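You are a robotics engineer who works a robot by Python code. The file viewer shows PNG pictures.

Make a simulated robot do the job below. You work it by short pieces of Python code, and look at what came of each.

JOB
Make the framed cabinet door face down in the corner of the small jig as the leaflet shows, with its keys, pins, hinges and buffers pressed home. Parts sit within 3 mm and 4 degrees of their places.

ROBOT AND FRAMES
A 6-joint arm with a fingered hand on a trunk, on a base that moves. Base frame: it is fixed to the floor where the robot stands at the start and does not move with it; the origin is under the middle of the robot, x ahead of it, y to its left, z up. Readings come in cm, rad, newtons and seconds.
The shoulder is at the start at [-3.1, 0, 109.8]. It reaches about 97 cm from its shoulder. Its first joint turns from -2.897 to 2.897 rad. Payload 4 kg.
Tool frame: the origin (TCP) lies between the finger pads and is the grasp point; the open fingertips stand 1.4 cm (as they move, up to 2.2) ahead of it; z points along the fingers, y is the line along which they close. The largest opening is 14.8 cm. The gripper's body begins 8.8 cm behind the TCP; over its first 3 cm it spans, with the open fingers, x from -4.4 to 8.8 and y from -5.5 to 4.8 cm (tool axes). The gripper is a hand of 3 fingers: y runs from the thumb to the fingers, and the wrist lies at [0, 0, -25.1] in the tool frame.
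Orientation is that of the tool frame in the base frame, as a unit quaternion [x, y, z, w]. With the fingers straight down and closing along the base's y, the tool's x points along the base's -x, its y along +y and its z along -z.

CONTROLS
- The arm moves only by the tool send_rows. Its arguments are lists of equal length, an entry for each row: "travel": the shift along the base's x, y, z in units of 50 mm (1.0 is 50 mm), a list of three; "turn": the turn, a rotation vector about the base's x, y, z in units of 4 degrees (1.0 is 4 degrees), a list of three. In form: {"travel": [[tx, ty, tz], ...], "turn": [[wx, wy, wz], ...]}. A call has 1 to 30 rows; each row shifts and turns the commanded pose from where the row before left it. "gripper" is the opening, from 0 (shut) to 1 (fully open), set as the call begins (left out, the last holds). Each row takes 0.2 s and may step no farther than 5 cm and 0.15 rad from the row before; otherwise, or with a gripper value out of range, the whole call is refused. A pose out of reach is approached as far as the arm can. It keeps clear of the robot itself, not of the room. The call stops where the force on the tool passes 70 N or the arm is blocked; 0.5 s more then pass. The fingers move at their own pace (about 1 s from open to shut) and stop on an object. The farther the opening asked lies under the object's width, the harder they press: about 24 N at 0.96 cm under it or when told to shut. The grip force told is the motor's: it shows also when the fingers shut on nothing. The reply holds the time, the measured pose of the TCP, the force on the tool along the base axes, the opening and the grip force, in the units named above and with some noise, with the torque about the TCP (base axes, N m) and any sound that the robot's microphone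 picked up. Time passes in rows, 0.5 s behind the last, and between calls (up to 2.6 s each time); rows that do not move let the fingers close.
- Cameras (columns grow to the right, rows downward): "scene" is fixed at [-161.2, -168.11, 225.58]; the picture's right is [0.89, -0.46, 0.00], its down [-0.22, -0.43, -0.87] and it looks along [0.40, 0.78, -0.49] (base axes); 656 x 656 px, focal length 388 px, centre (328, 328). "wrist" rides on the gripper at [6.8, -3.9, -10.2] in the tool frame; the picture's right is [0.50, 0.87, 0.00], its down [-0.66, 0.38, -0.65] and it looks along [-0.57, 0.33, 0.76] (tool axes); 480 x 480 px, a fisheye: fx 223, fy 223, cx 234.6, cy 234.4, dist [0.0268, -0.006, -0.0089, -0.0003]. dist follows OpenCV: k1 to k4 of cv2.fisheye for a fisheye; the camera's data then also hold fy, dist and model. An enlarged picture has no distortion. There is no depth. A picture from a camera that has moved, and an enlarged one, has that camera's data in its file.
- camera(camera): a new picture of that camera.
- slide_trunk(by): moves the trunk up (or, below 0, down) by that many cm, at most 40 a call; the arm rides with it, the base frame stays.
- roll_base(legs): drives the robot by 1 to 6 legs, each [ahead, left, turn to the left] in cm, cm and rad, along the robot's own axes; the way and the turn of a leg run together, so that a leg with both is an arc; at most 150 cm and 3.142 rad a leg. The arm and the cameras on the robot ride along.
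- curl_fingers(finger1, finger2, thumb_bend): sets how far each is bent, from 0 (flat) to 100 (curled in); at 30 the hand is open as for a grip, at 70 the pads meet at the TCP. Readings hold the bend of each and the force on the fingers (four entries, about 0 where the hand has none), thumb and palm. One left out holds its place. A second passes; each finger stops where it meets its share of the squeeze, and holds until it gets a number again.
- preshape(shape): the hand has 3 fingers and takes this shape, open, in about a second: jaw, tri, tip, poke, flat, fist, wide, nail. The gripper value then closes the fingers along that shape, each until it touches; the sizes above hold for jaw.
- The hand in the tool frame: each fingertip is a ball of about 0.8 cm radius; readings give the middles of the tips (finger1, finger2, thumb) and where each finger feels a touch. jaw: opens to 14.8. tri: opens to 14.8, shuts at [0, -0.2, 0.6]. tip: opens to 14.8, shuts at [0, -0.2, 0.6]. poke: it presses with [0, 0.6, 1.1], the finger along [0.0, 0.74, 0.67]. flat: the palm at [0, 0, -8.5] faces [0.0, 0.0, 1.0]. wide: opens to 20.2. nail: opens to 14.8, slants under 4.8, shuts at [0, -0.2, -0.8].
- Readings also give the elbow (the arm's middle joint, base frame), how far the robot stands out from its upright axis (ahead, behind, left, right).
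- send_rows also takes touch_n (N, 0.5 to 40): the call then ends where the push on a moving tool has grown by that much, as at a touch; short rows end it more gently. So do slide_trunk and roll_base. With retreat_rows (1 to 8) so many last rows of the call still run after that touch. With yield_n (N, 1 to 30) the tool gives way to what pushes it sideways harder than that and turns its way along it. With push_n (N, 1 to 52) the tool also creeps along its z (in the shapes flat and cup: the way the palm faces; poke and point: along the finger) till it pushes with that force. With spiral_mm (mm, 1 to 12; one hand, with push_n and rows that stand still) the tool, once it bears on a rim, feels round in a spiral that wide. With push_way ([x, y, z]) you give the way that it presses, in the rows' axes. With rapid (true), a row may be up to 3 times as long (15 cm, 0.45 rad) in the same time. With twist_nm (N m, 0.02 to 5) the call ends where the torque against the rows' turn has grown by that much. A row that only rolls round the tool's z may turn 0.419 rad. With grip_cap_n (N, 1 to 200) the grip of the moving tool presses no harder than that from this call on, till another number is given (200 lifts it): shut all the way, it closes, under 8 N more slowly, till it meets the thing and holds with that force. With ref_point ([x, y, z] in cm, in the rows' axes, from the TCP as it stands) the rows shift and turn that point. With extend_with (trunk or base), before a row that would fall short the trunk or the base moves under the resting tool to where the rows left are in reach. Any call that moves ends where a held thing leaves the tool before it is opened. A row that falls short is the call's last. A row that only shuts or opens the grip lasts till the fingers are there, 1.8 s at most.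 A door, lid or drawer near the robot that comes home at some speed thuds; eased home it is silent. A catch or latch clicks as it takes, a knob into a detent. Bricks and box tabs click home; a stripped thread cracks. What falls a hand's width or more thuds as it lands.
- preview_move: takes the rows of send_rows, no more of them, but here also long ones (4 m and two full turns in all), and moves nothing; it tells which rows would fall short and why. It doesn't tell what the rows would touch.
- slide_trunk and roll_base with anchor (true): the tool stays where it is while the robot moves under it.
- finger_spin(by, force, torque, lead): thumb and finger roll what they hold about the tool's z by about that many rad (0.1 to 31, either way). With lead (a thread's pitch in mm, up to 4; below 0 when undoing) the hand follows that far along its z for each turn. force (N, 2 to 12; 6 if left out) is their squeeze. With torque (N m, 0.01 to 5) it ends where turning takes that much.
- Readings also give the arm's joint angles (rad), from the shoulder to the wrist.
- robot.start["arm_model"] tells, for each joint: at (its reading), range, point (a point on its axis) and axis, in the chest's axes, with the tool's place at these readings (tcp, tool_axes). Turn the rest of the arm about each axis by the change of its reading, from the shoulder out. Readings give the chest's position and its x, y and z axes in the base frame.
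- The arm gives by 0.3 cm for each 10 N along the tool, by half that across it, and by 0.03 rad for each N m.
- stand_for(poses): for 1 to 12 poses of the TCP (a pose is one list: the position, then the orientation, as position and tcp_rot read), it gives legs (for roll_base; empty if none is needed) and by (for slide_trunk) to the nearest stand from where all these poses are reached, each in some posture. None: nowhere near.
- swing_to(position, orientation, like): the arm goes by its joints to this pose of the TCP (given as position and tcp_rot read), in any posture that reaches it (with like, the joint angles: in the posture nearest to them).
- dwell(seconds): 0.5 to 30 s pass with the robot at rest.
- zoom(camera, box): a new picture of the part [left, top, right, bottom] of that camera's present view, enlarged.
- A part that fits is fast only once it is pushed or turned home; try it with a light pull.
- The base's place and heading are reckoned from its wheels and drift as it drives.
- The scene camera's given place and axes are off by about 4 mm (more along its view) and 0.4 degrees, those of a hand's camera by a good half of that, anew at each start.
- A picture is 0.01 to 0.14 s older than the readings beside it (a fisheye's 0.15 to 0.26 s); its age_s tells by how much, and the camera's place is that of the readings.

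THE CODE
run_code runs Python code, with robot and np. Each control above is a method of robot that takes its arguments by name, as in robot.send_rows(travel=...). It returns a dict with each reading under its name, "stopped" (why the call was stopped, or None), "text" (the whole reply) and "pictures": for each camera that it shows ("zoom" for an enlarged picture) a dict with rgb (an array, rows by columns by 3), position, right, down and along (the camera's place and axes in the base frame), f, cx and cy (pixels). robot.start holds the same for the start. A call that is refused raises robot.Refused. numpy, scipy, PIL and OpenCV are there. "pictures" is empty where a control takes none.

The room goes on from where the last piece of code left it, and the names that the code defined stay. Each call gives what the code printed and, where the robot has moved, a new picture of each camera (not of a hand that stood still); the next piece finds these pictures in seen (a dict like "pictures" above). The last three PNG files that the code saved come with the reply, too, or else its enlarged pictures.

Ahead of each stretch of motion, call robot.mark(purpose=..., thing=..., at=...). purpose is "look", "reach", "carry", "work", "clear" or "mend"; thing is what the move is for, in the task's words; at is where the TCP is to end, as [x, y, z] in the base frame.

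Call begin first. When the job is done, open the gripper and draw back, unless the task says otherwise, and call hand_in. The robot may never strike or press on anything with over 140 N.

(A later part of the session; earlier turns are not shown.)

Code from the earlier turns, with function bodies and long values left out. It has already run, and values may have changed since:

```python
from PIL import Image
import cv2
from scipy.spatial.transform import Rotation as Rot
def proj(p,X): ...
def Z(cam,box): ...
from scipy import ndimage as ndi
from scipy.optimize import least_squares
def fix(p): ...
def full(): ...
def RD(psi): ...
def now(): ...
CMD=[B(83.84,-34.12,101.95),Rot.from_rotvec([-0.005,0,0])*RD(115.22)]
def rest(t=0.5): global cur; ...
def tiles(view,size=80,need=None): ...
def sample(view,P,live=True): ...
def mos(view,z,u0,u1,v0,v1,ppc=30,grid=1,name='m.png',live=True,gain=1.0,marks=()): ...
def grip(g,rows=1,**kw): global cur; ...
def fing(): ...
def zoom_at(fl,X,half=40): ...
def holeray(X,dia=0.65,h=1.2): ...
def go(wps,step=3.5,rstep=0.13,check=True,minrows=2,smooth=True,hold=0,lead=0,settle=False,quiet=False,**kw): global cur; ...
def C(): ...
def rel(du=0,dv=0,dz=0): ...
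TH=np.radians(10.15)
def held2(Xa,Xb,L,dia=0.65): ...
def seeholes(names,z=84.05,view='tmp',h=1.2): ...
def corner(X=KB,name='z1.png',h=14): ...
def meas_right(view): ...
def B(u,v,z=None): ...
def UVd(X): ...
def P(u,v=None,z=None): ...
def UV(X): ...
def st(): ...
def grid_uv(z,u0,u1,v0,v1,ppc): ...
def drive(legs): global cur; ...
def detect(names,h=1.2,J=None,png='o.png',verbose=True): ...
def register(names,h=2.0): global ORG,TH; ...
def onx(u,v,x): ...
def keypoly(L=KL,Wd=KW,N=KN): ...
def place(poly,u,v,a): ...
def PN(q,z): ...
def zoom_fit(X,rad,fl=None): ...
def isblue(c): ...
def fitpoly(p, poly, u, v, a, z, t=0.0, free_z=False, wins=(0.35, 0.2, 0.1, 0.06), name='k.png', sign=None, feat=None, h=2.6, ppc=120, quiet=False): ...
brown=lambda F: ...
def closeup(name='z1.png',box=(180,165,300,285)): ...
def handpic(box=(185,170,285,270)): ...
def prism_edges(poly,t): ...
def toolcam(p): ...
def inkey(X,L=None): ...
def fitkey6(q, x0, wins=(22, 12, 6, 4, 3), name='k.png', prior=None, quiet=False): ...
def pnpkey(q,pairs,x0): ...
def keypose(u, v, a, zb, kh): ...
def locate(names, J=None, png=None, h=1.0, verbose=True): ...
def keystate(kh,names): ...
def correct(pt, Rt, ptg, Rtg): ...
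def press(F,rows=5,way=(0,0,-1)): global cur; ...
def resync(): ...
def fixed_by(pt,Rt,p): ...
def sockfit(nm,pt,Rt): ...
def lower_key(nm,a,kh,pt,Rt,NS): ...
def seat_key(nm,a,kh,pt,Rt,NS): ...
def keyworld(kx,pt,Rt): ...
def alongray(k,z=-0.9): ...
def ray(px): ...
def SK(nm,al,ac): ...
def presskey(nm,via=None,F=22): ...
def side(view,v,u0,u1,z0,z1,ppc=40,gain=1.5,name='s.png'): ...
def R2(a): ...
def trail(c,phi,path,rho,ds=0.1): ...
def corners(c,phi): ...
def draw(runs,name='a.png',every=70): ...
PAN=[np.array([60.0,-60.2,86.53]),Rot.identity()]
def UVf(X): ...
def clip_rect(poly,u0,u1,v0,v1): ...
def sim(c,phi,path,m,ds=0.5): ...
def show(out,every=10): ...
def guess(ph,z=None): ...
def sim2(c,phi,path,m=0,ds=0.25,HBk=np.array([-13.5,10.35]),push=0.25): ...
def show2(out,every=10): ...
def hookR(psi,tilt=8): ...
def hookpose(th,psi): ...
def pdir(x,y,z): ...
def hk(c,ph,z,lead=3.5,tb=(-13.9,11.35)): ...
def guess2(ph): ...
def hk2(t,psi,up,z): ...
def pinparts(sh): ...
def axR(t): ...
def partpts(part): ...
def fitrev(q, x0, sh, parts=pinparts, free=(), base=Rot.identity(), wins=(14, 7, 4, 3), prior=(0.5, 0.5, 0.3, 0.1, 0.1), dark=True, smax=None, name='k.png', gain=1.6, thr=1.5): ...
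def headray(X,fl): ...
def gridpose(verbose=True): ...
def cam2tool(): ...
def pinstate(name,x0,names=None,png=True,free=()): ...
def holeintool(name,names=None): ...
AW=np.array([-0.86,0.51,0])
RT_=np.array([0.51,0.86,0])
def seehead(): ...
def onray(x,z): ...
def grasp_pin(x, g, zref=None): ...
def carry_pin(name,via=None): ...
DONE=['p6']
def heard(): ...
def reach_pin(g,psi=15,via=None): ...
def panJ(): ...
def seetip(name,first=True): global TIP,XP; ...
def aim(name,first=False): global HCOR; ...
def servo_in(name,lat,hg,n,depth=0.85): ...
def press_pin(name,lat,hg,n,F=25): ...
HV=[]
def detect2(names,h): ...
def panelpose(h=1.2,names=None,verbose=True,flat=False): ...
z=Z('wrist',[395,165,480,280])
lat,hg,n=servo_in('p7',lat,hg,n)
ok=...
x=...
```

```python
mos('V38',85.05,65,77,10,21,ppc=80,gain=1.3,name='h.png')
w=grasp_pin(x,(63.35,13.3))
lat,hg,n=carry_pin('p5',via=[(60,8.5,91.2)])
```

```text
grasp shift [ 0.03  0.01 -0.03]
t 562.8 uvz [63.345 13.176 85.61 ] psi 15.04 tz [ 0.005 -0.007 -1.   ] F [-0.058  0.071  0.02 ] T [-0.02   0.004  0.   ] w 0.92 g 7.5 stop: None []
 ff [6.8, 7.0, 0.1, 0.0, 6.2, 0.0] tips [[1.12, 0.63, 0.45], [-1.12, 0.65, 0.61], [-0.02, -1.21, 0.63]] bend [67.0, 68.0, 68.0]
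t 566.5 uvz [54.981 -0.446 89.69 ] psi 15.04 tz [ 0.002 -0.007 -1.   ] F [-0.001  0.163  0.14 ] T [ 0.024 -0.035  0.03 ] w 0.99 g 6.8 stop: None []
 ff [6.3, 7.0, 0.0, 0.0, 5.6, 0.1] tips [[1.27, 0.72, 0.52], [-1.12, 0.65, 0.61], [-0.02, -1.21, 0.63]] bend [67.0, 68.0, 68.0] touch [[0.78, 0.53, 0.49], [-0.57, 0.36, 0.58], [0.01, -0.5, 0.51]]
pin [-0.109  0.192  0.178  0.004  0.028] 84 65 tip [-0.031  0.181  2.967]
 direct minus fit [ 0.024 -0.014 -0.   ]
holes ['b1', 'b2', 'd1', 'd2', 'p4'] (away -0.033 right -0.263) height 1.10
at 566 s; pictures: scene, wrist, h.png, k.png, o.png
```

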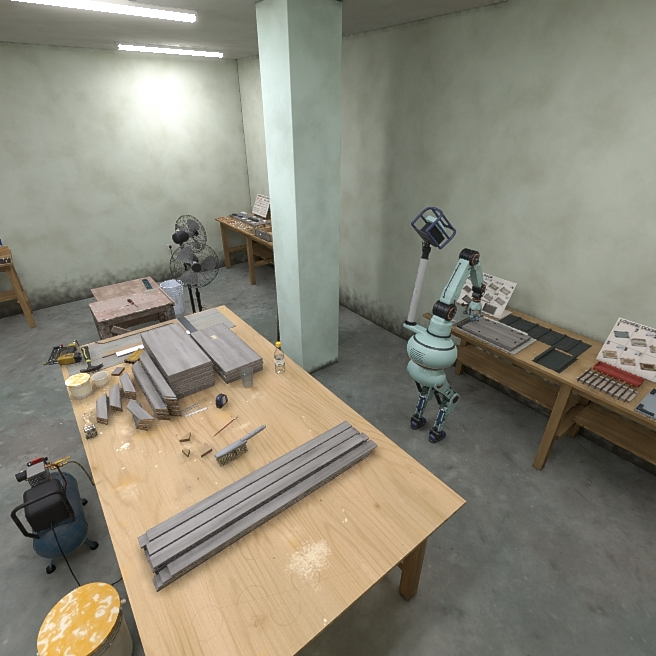

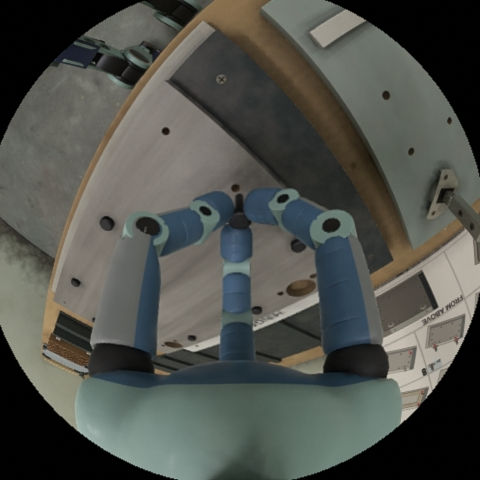

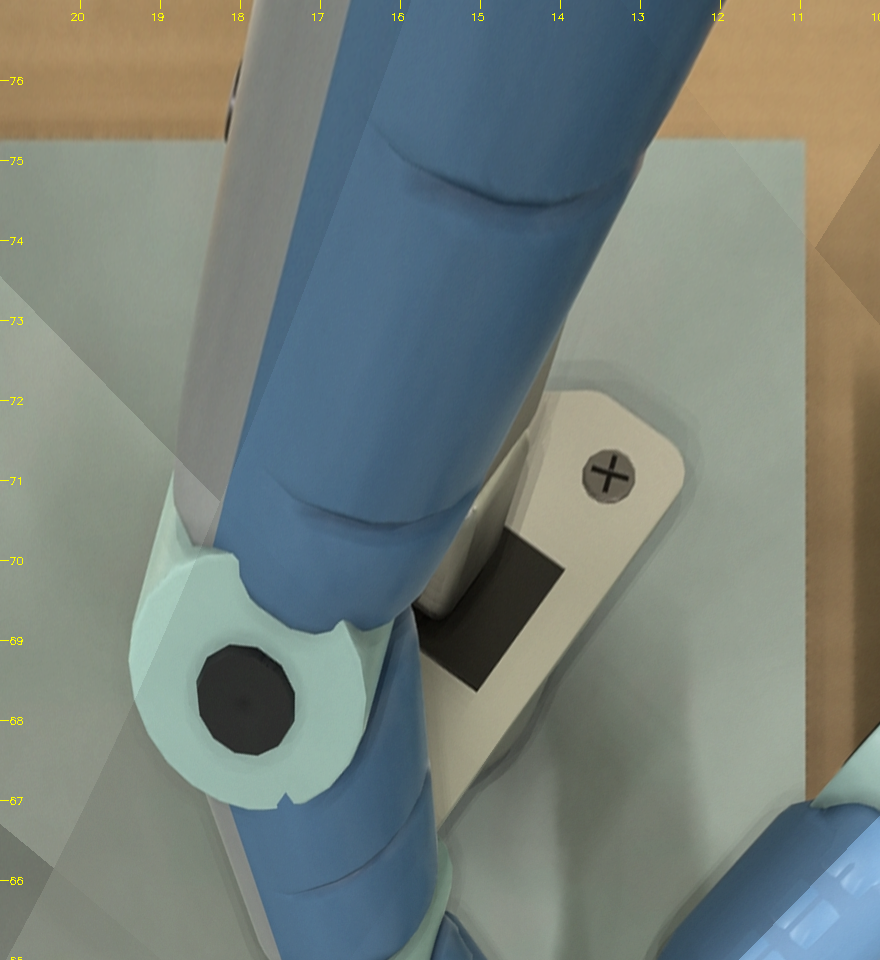

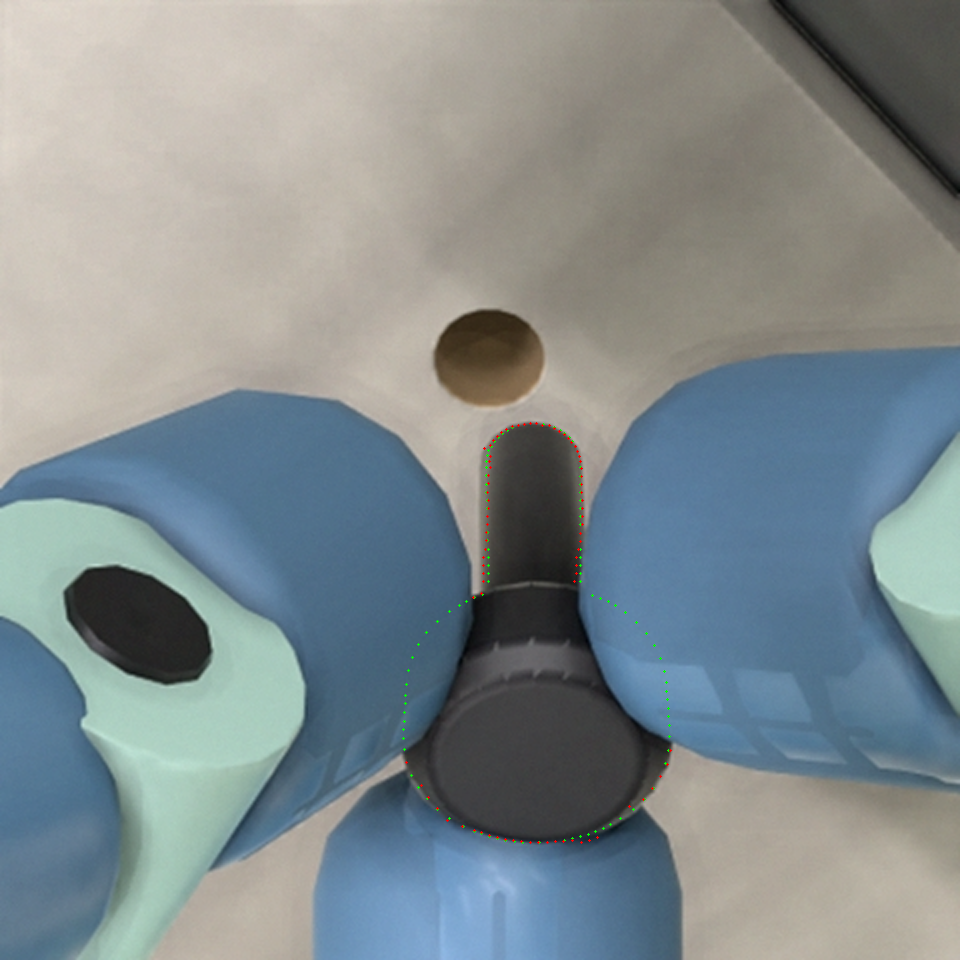

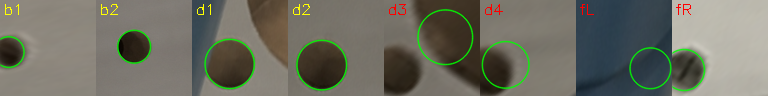

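```python
panelpose(0.8); lat,hg,n=aim('p5',True)
HV.append(zoom_fit(P(70,15.5,87.2),4.5))
lat,hg,n=servo_in('p5',lat,hg,n)
ok=False
if hg<-0.5: ok=press_pin('p5',lat,hg,n)
print(DONE)
z=zoom_fit(P(70,15.5,87.2),4.5); HV.append(z); Image.fromarray(np.clip(z['rgb']*1.3,0,255).astype(np.uint8)).resize((960,960),Image.LANCZOS).save('h.png')
```

```text
panel on ['p5', 'b1', 'b2', 'd1', 'd2', 'd3', 'd4', 'fR', 'p6', 'p4', 'p7'] centre [ 58.73 -17.64  85.43] [0.07 0.   0.01] res [0.011 0.012 0.017 0.003 0.007 0.002 0.015 0.022 0.008 0.021 0.013]
 direct minus fit [ 0.016  0.005 -0.   ]
holes ['b1', 'b2', 'd1', 'd2', 'd3', 'd4', 'fR', 'p6', 'p4', 'p7'] (away -0.018 right -0.261) height 1.12
lean 1.2
 direct minus fit [ 0.009  0.011 -0.   ]
holes ['b1', 'b2', 'd2', 'd3', 'd4', 'fR', 'p6', 'p4', 'p7'] (away -0.017 right 0.054) height 0.26
t 570.8 uvz [54.653 -0.407 87.75 ] psi 15.04 tz [ 0.005 -0.01  -1.   ] F [ 0.168 -0.253  0.82 ] T [-0.03   0.005 -0.01 ] w 0.92 g 7.0 stop: stopped in row 8: the force on the tool changed by as much as was asked; the commanded pose now lies on the row's line, as far along as the tool got []
 ff [6.0, 6.7, 0.0, 0.1, 5.9, 0.0] tips [[1.21, 0.65, 0.59], [-1.12, 0.58, 0.59], [-0.02, -1.21, 0.63]] bend [67.0, 68.0, 68.0] touch [[0.67, 0.46, 0.63], [-0.63, 0.46, 0.58], [-0.01, -0.45, 0.54]]
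holes ['b1', 'b2', 'd2', 'd3', 'd4', 'fR', 'p6', 'p4', 'p7'] (away 0.046 right 0.033) height -0.82
first stop z 88.43 True
t 577.8 uvz [54.923 -0.486 87.39 ] psi 15.04 tz [ 0.007 -0.01  -1.   ] F [-0.399  0.61  15.07 ] T [-0.025  0.086 -0.01 ] w 0.0 g 4.7 stop: None ['heard: snap']
 ff [0.0, 14.2, 0.0, 0.1, 22.0, 0.1] tips [[0.58, 0.4, 0.7], [-0.74, 0.38, 0.73], [-0.02, -0.67, 0.57]] bend [70.0, 69.0, 70.0] touch [None, [-0.57, 0.27, 1.18], [-0.02, -0.54, 1.23]]
['heard: snap']
t 578.4 uvz [54.923 -0.486 87.39 ] psi 15.04 tz [ 0.007 -0.01  -1.   ] F [-0.767  0.198 25.46 ] T [-0.066  0.083  0.01 ] w 0.0 g 5.1 stop: None []
panel under tool [-0.11 -0.05  1.86] sounds ['heard: snap']
['p6', 'p1', 'p2', 'p3', 'p4', 'p8', 'p7', 'p5']
at 578 s; pictures: scene, wrist, o.png, z2.png, h.png
```

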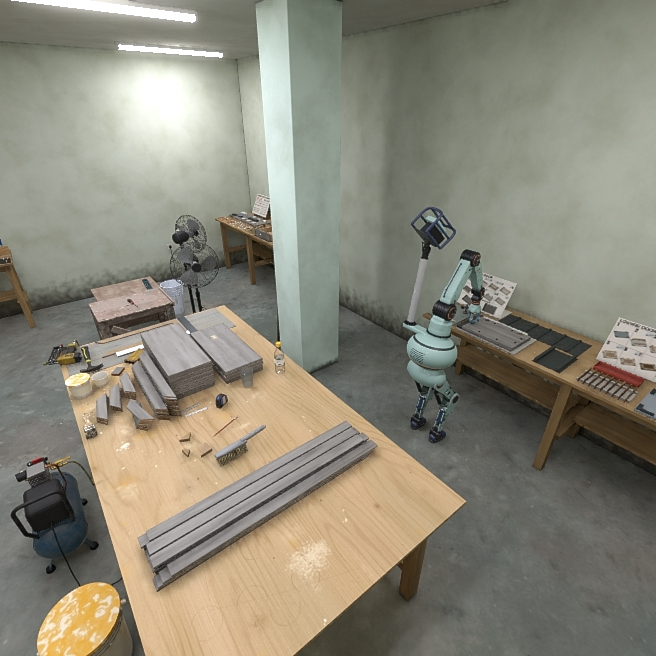

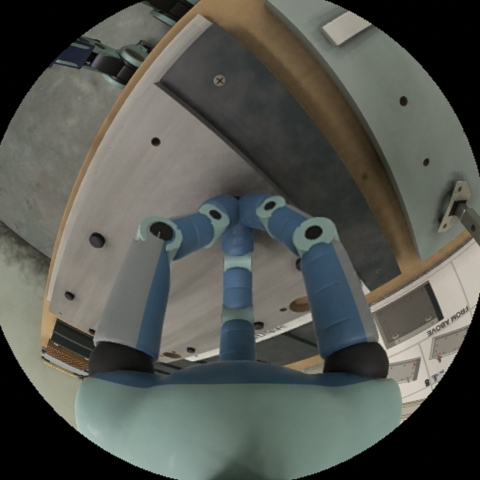

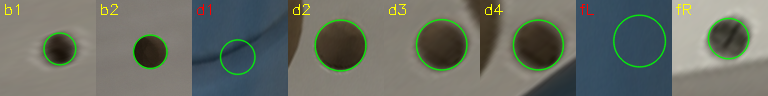

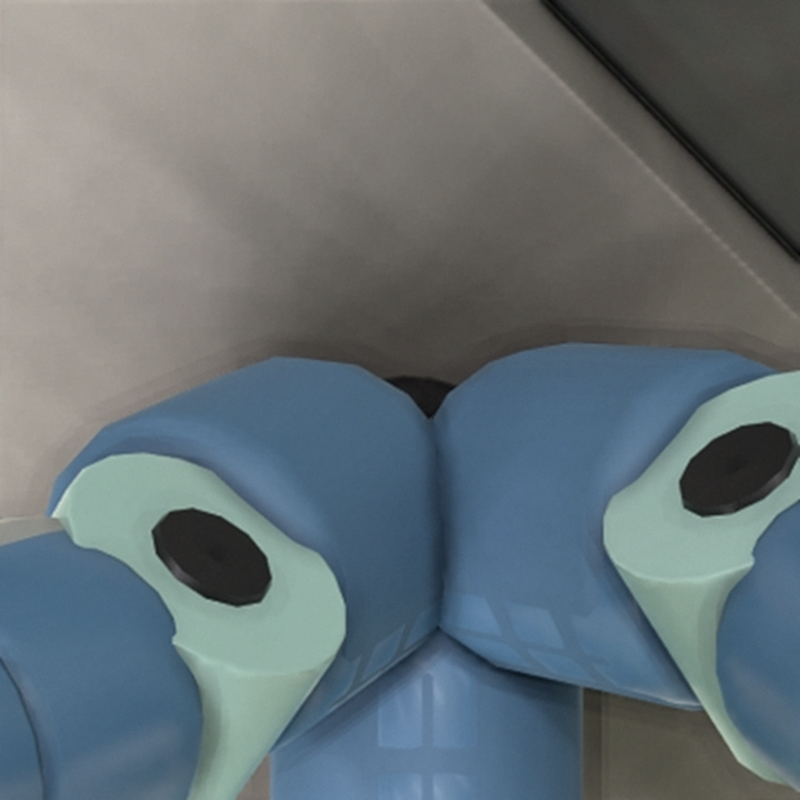

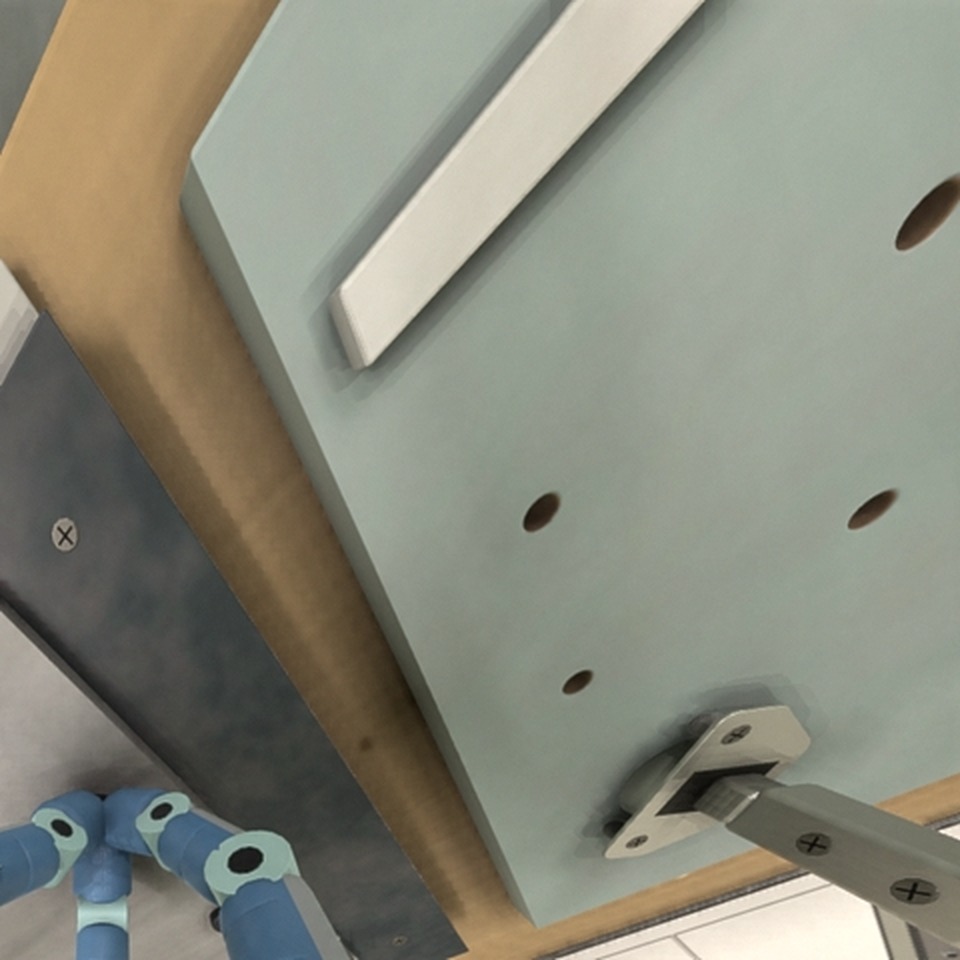

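```python
robot.mark(purpose='reach',thing='hinge',at=list(map(float,P(69.95,15.65,88.5))))
go([(CMD[0]+[0,0,3.0],CMD[1]),(P(59,4,93.5),RD(50)),(P(69.95,15.65,94.6),RD(113.8))],step=3.0,rstep=0.14,gripper=0.23,settle=True); fing()
print(UVd(CMD[0]-now()[0]))
mos('V39',84.92,64,76,10,21,ppc=80,gain=1.3,name='m.png'); closeup('z1.png',(175,120,295,240))
```

```text
t 582.3 uvz [70.116 15.594 94.53 ] psi 113.70 tz [ 0.006  0.001 -1.   ] F [-0.306 -0.118 -0.31 ] T [ 0.007  0.039 -0.01 ] w 3.48 g 0.1 stop: None []
 ff [0.0, 0.0, 0.0, 0.0, 0.0, 0.0] tips [[2.09, 1.23, 0.59], [-2.21, 1.14, 0.63], [-0.06, -2.47, 0.6]] bend [61.0, 61.0, 61.0] touch None
[-0.166  0.056  0.07 ]
at 582 s; pictures: scene, wrist, m.png, z1.png
```

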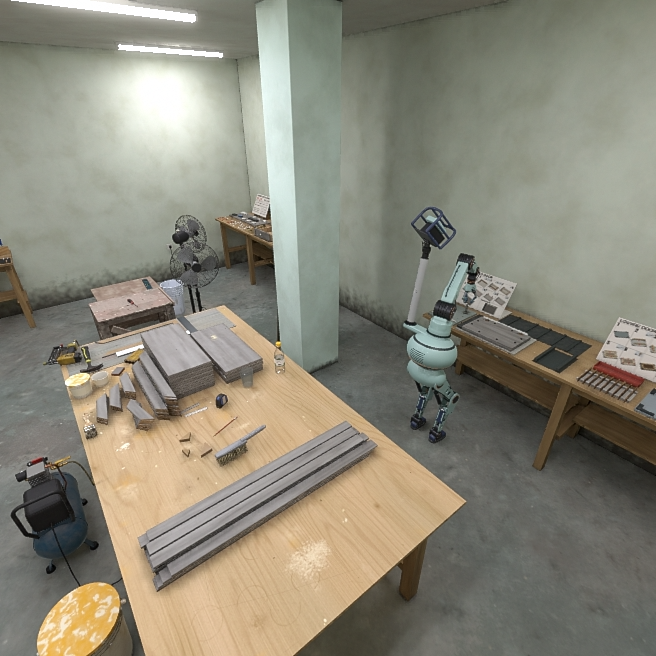

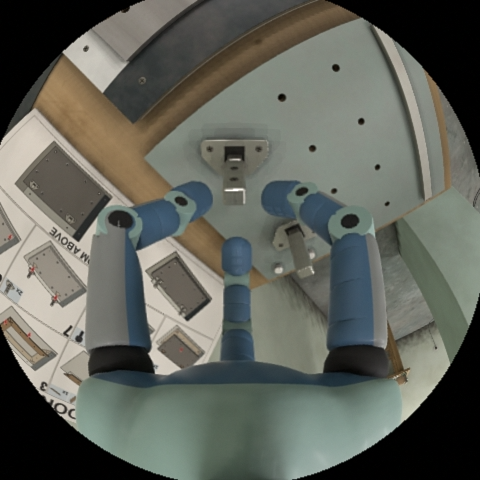

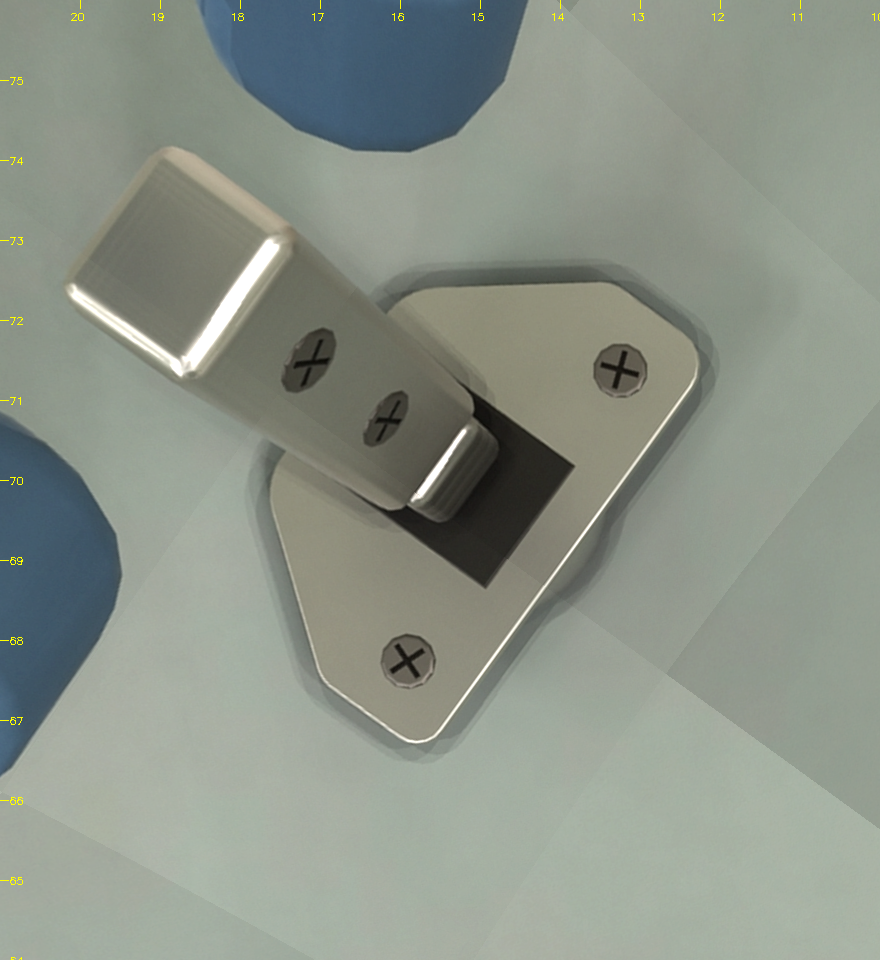

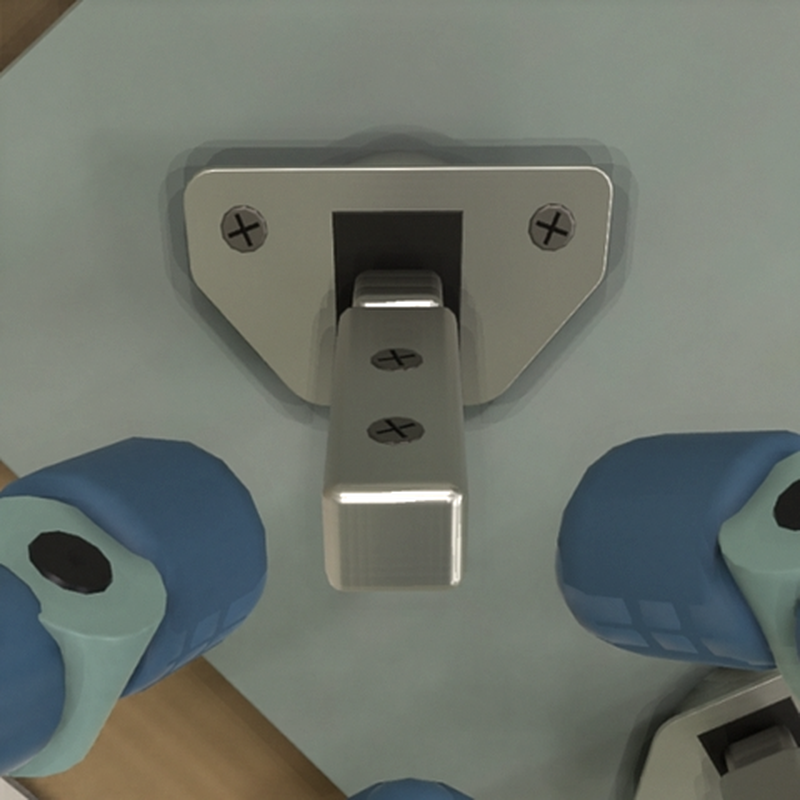

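```python
c=UVf(fix(full())['position']); k=(c[2]-91.4)/(c[2]-84.92); arm=c[:2]+k*(np.array([72.75,18.75])-c[:2]); print(c,arm,k*2.15)
tg=CMD[0]+P(arm[0],arm[1],88.6)-now()[0]
go([(tg+[0,0,4.2],RD(113.95)),(tg,RD(113.95))],step=1.2,touch_n=4,settle=True); fing(); closeup('z1.png',(165,135,305,275))
```

```text
[ 65.38    9.086 104.683] [70.334 15.581] 1.4450597428225411
t 585.5 uvz [70.193 15.286 88.7  ] psi 113.70 tz [ 0.006  0.001 -1.   ] F [-0.339  0.091 -0.31 ] T [ 0.014 -0.033  0.01 ] w 3.48 g 0.1 stop: None []
 ff [0.0, 0.0, 0.0, 0.1, 0.0, 0.0] tips [[2.09, 1.23, 0.59], [-2.21, 1.14, 0.63], [-0.06, -2.47, 0.6]] bend [61.0, 61.0, 61.0] touch None
at 586 s; pictures: scene, wrist, z1.png
```

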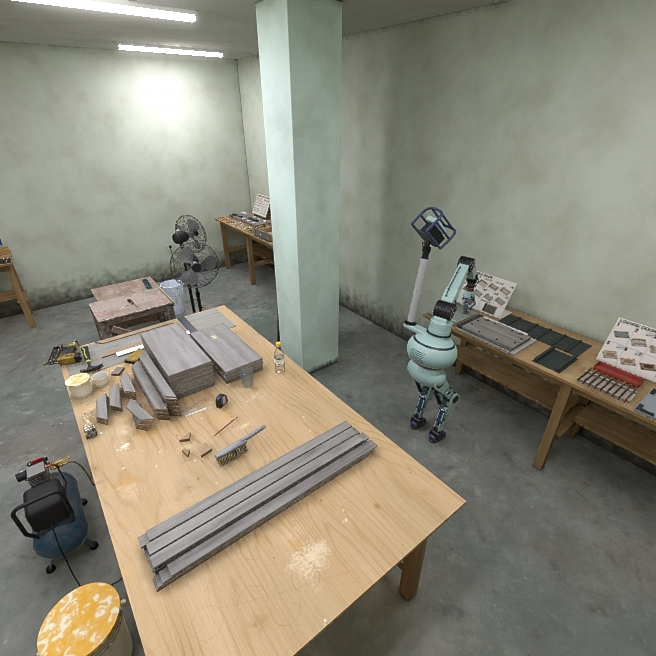

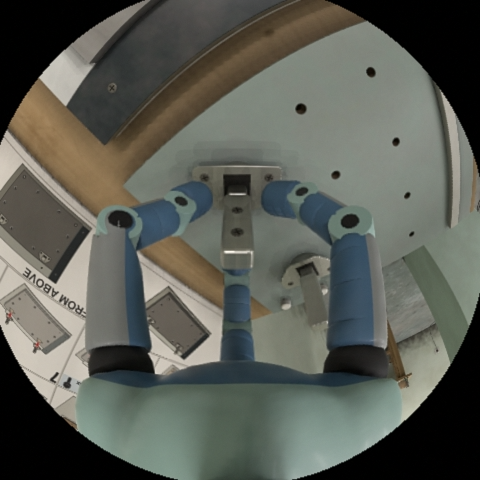

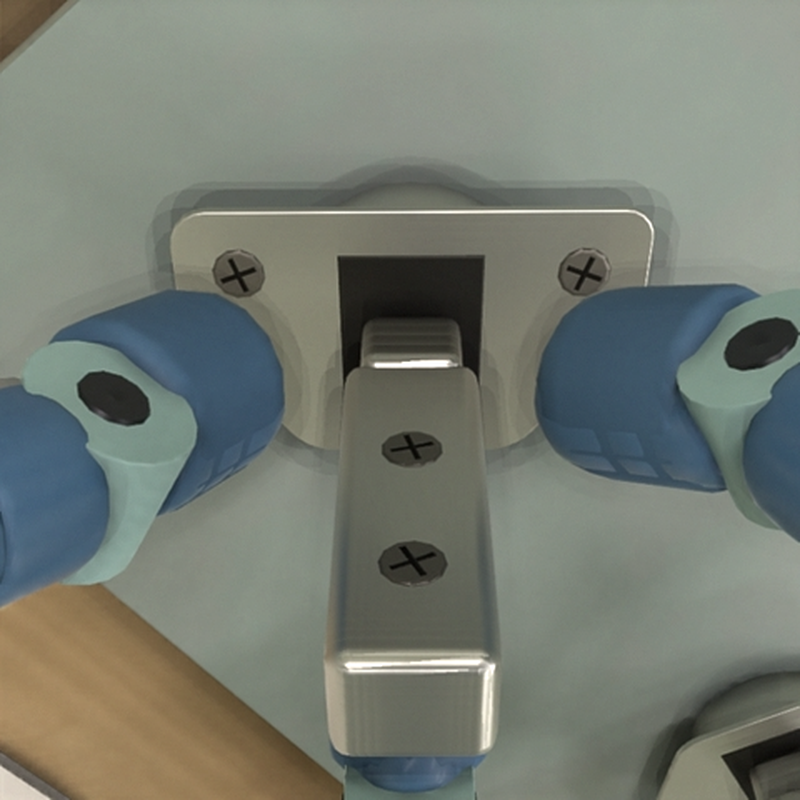

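```python
def blob(q,px,rad):
    # centre of a screw head (dark rim and cross) near px: fit an ellipse to its rim
    g=cv2.GaussianBlur(q['rgb'].astype(np.float32).mean(2),(0,0),0.8); return g
def pick(q,px): return (np.array(px,float)+0.5)*480/800-0.5
z=Z('wrist',[165,135,305,275]); q=fix(z); o=UVf(q['position'])
def ground(px,zz=84.92):
    u=pick(q,px); d=(u[0]-q['cx'])/q['f']*q['right']+(u[1]-q['cy'])/q['f']*q['down']+q['along']; d=Rot.from_rotvec([0,0,-TH]).apply(d); return o+d*(zz-o[2])/d[2]
s1,s2=ground((238,273)),ground((585,271.5)); sc=4.5/np.linalg.norm(s1-s2); zf=o[2]-(o[2]-84.92)*sc; print(s1,s2,zf)
G=lambda px:ground(px,zf)
s1,s2=G((238,273)),G((585,271.5)); ex=(s1-s2)/4.5; ey=np.array([-ex[1],ex[0],0]); c0=(s1+s2)/2+0.95*ey; print('theta',np.degrees(np.arctan2(ey[1],ey[0])),c0)
H=lambda X:np.array([(X-c0)@ex,(X-c0)@ey,X[2]-c0[2]]); oc=H(o); print('cam',oc,'tcp',H(UVf(now()[0])))
def tri(y1,px):
    g=H(G(px)); # rays: hover (-7.85,19.76)->(y1,0); now oc->g
    a=(y1+7.85)/19.76; b=(g[1]-oc[1])/oc[2]; zz=(g[1]-y1)/(b-a); return np.array([g[0]+(oc[0]-g[0])*zz/oc[2],y1-a*zz,zz])
print('upper',tri(2.246,(412,563)),'lower',tri(1.056,(412,449)),'top centre',tri((72.75-70.13)*.588+(18.75-15.34)*.809,(412,705)))
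for px in [(339,255),(485,255),(412,210),(412,183),(171,245),(654,245)]: print(px,H(G(px)).round(2))
```

```text
[71.41  13.158 84.92 ] [67.743 15.811 84.92 ] 84.99972012639535
theta 54.116529765525705 [70.11  15.222 85.   ]
cam [ 0.032 -7.882 13.854] tcp [0.03 0.1  3.7 ]
upper [ 0.005 -0.358  5.097] lower [-0.001 -0.342  3.103] top centre [0.008 0.44  6.277]
(339, 255) [ 0.93 -1.19  0.  ]
(485, 255) [-0.95 -1.18  0.  ]
(412, 210) [-0.01 -1.79  0.  ]
(412, 183) [-0.01 -2.14  0.  ]
(171, 245) [ 3.07 -1.34  0.  ]
(654, 245) [-3.09 -1.31  0.  ]
at 586 s; pictures: 2989_zoom.png
```

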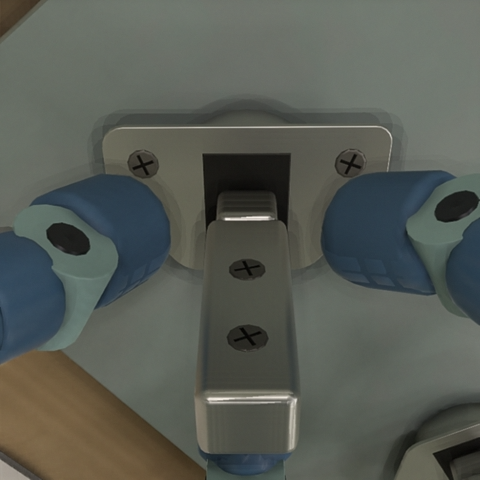

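```python
HS=np.array([[2.25,-0.95,0],[-2.25,-0.95,0],[0,-0.35,3.1],[0,-0.35,5.1]])
HN=np.array([[0,0,1],[0,0,1],[0,-1,0],[0,-1,0]],float)
# hinge frame in the tool: y away from the camera, z up
RH0=Rot.from_matrix(np.c_[-RT_/np.linalg.norm(RT_)*1,AW/np.linalg.norm(AW),[0,0,-1]]) if np.linalg.det(np.c_[-RT_,AW,[0,0,-1]])>0 else Rot.from_matrix(np.c_[RT_,AW,[0,0,-1]])
print(RH0.as_matrix().round(2))
def hingepts(x):
    # edge samples: screw rims, long flange edge, dark window edges
    a=np.linspace(0,2*np.pi,24,endpoint=False); S=[];D=[];sg=[]
    for c,n in zip(HS,HN):
        e1=np.array([1.,0,0]); e2=np.cross(n,e1)
        for t in a: S.append(c+0.325*(np.cos(t)*e1+np.sin(t)*e2)); D.append(-np.sin(t)*e1+np.cos(t)*e2); sg.append(c)
    for t in np.linspace(-0.85,0.85,12): S.append([t,-1.19,0]); D.append([1,0,0]); sg.append([t,0,0])
    for s in (-1,1):
        for t in np.linspace(-1.1,-0.5,5): S.append([s*0.94,t,0]); D.append([0,1,0]); sg.append([0,t,0])
    return np.array(S,float),np.array(D,float),np.array(sg,float)
def fithinge(x0,box=(175,150,295,270),wins=(16,9,5,3),name='k.png',prior=(0.5,0.5,0.5,0.1,0.1,0.15)):
    q,z=handpic(box); img=cv2.GaussianBlur(q['rgb'].astype(np.float32),(0,0),0.7); G=np.log(img.mean(2)+15)*80; S,D,C=hingepts(0); x0=np.array(x0,float); x=x0.copy()
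    pr=lambda y,X:proj(q,(RH0*Rot.from_rotvec(y[3:])).apply(X)+y[:3])
    for win in wins:
        uv=pr(x,S); t=pr(x,S+D*0.01)-uv; t/=np.linalg.norm(t,axis=1,keepdims=True); N=np.c_[t[:,1],-t[:,0]]; N*=np.sign(((uv-pr(x,C))*N).sum(1))[:,None]
        o=np.arange(-win-3,win+3.1,0.5); U=(uv[:,None]+o[None,:,None]*N[:,None]).astype(np.float32)
        prof=cv2.remap(G,U[...,0],U[...,1],cv2.INTER_LINEAR); col=cv2.remap(img,U[...,0],U[...,1],cv2.INTER_LINEAR)
        g=ndi.gaussian_filter1d(prof,1.5,axis=1,order=1)*2; g*=~(ndi.maximum_filter1d(isblue(col).astype(np.uint8),11,axis=1)>0); g[:,:6]=0; g[:,-6:]=0
        g=np.minimum(g,9)*(1+0.02*np.sign(o))[None]*np.exp(-0.5*(o/(win*0.9))**2)+g*0.02; k=np.argmax(g,1); ok=g[np.arange(len(k)),k]>2; tgt=uv+o[k][:,None]*N
        c=max(1.0,win/4); rob=lambda e:np.sign(e)*c*np.sqrt(np.log1p((e/c)**2))
        x=least_squares(lambda y:np.r_[rob(((pr(y,S)-tgt)*N).sum(1)[ok])/2,(y-x0)/np.array(prior)],x).x
    r=((pr(x,S)-tgt)*N).sum(1)[ok]
    if name:
        im=cv2.resize(np.clip(q['rgb']*1.4,0,255).astype(np.uint8),None,fx=2,fy=2,interpolation=cv2.INTER_CUBIC)
        for a in pr(x,S): cv2.circle(im,(int(round(a[0]*2+.5)),int(round(a[1]*2+.5))),1,(0,255,0),-1)
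        for a in tgt[ok]: cv2.circle(im,(int(round(a[0]*2+.5)),int(round(a[1]*2+.5))),1,(255,0,0),-1)
        Image.fromarray(im).save(name)
    print('hinge in hand',x[:3].round(3),'deg',np.degrees(x[3:]).round(2),'n',ok.sum(),'inl',(np.abs(r)<1).sum()); return x
xh0=fithinge(np.r_[AW*-0.11,0,0,0]+[0,0,3.61,0,0,0],name='k0.png')
grip(0.0,rows=7,grip_cap_n=12); rest(); fing()
xh=fithinge(xh0)
```

```text
[[-0.51 -0.86  0.  ]
 [-0.86  0.51  0.  ]
 [-0.    0.   -1.  ]]
hinge in hand [ 0.045 -0.078  3.733] deg [-0.13  0.06 -0.76] n 118 inl 99
t 587.6 uvz [70.228 15.31  88.64 ] psi 113.70 tz [ 0.006  0.001 -1.   ] F [-0.014  0.033  0.18 ] T [-0.025 -0.026 -0.03 ] w 1.68 g 12.0 stop: None []
 ff [9.2, 10.4, 0.1, 0.0, 10.4, 0.0] tips [[1.27, 0.75, 0.49], [-1.35, 0.77, 0.5], [0.01, -1.4, 0.48]] bend [67.0, 66.0, 66.0]
 ff [9.2, 10.4, 0.0, 0.1, 10.4, 0.1] tips [[1.27, 0.75, 0.49], [-1.35, 0.77, 0.5], [0.01, -1.4, 0.48]] bend [67.0, 66.0, 66.0] touch [[0.73, 0.55, 0.54], [-1.0, 0.64, 0.52], [-0.19, -0.92, 0.51]]
hinge in hand [ 0.044 -0.032  3.642] deg [-1.06 -0.01 -1.91] n 118 inl 97
at 588 s; pictures: scene, wrist, k0.png, k.png
```

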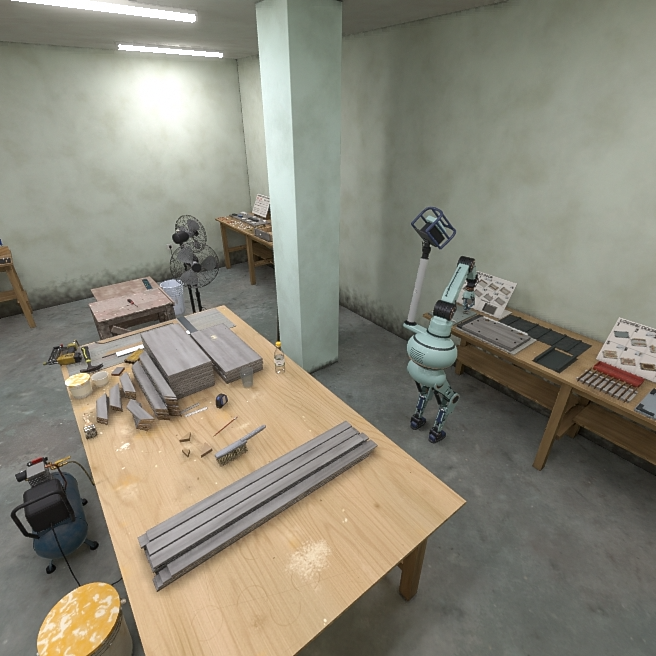

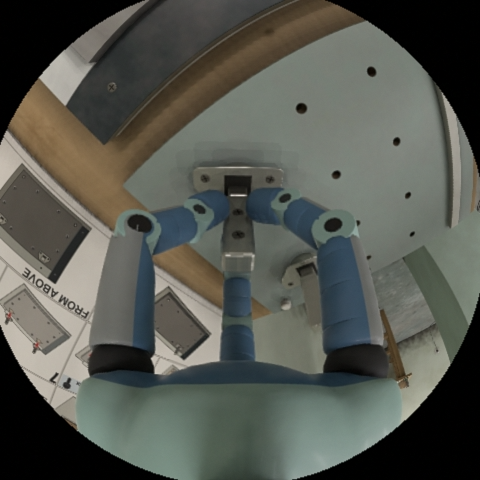

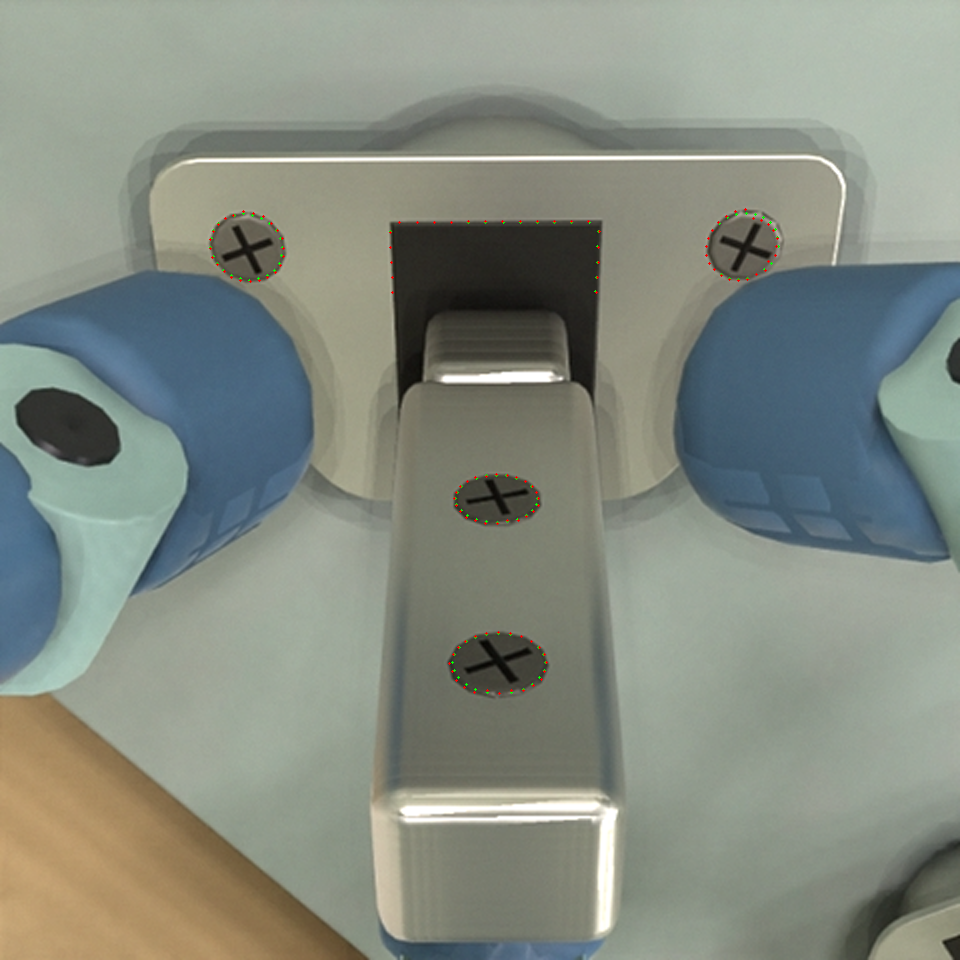

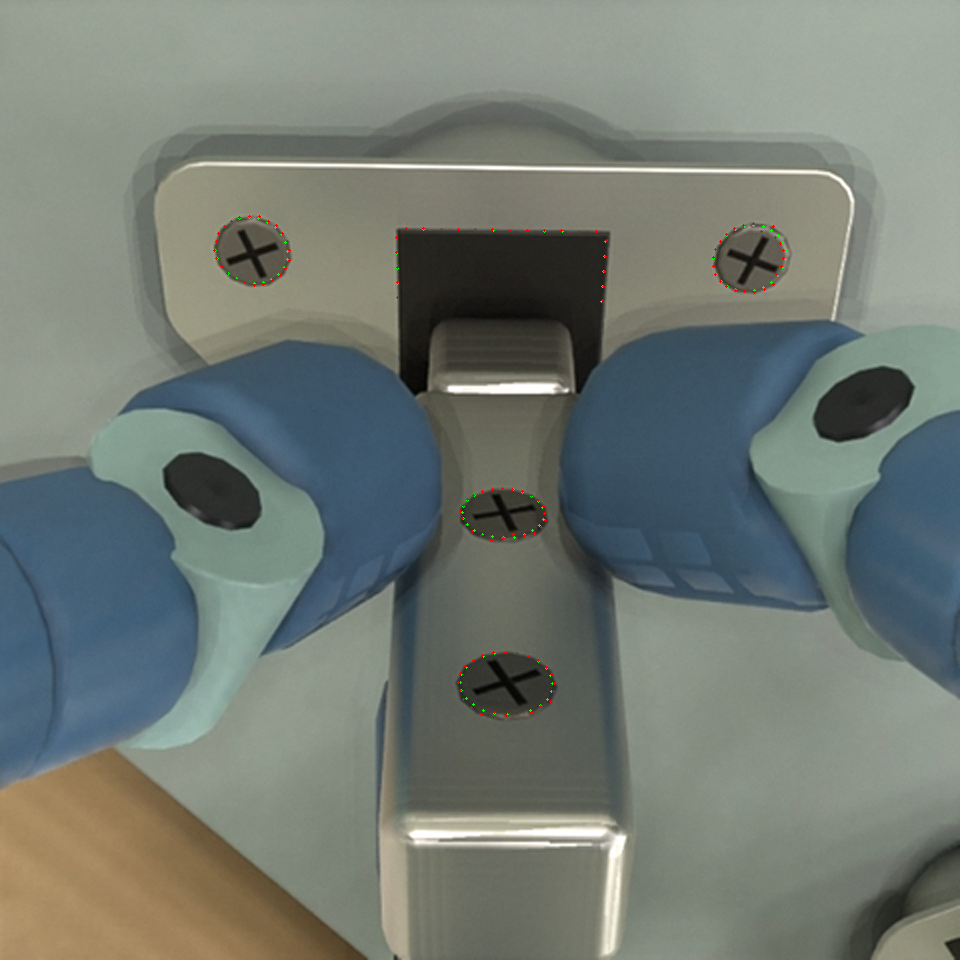

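```python
CUP=dict(R=(13.5,10.35),L=(-13.5,10.35))
def hinge_goal(side,xh,hgt):
    # command that puts the held hinge upright over its cup, cup bottom hgt above the panel (from the last panelpose and picture)
    tt,td=cam2tool(); c=tt(P(*(PAN[0]+PAN[1].apply(list(CUP[side])+[0])))); Rp=Rot.from_matrix(np.c_[td(pdir(1,0,0)),td(pdir(0,1,0)),td(pdir(0,0,1))])
    Rh=RH0*Rot.from_rotvec(xh[3:]); bot=xh[:3]+Rh.apply([0,0,-CD]); e=Rp.inv().apply(bot-c); rv=(Rp.inv()*Rh).as_rotvec()
    print('cup bottom off (x,y,height)',e.round(3),'turn deg',np.degrees(rv).round(2))
    dR=Rp*Rh.inv(); tgt=c+Rp.apply([0,0,hgt]); dp=tgt-dR.apply(bot)
    return (CMD[0]+CMD[1].apply(dp),CMD[1]*dR),e,np.degrees(rv)
CD=1.3
robot.mark(purpose='carry',thing='hinge',at=list(map(float,P(69.4,-31.2,89.4))))
go([rel(0,0,2.5),(P(69.5,8,92.8),RD(105)),(P(68.5,-15,92.8),RD(75)),(P(69.3,-31.18,92.2),RD(61))],step=2.8,settle=True); fing()
xh=fithinge(xh); PAN[0]=np.array([58.85,-17.66,85.5]); PAN[1]=Rot.from_rotvec([0,0,-np.pi/2]); panelpose(0.9); g,e,rv=hinge_goal('R',xh,0.3)
```

```text
t 593.1 uvz [ 69.45  -31.268  92.24 ] psi 61.24 tz [ 0.009 -0.005 -1.   ] F [ 0.226 -0.213 -0.87 ] T [-0.012 -0.008  0.   ] w 1.62 g 12.1 stop: None []
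 ff [9.2, 11.0, 0.0, 0.0, 9.7, 0.1] tips [[1.27, 0.75, 0.49], [-1.35, 0.77, 0.5], [0.01, -1.4, 0.48]] bend [67.0, 66.0, 66.0] touch [[0.67, 0.54, 0.48], [-0.96, 0.65, 0.51], [-0.13, -0.95, 0.47]]
hinge in hand [ 0.09  -0.039  3.469] deg [ 0.19  0.34 -2.11] n 118 inl 97
panel on ['d1', 'd2', 'd3', 'd4', 'fL', 'p8', 'p7'] centre [ 58.71 -17.75  85.52] [-0.05 -0.08  0.  ] res [0.005 0.007 0.008 0.01  0.04  0.016 0.022]
cup bottom off (x,y,height) [-0.028  0.089  1.758] turn deg [ 0.52  0.02 -0.17]
at 593 s; pictures: scene, wrist, k.png, o.png
```

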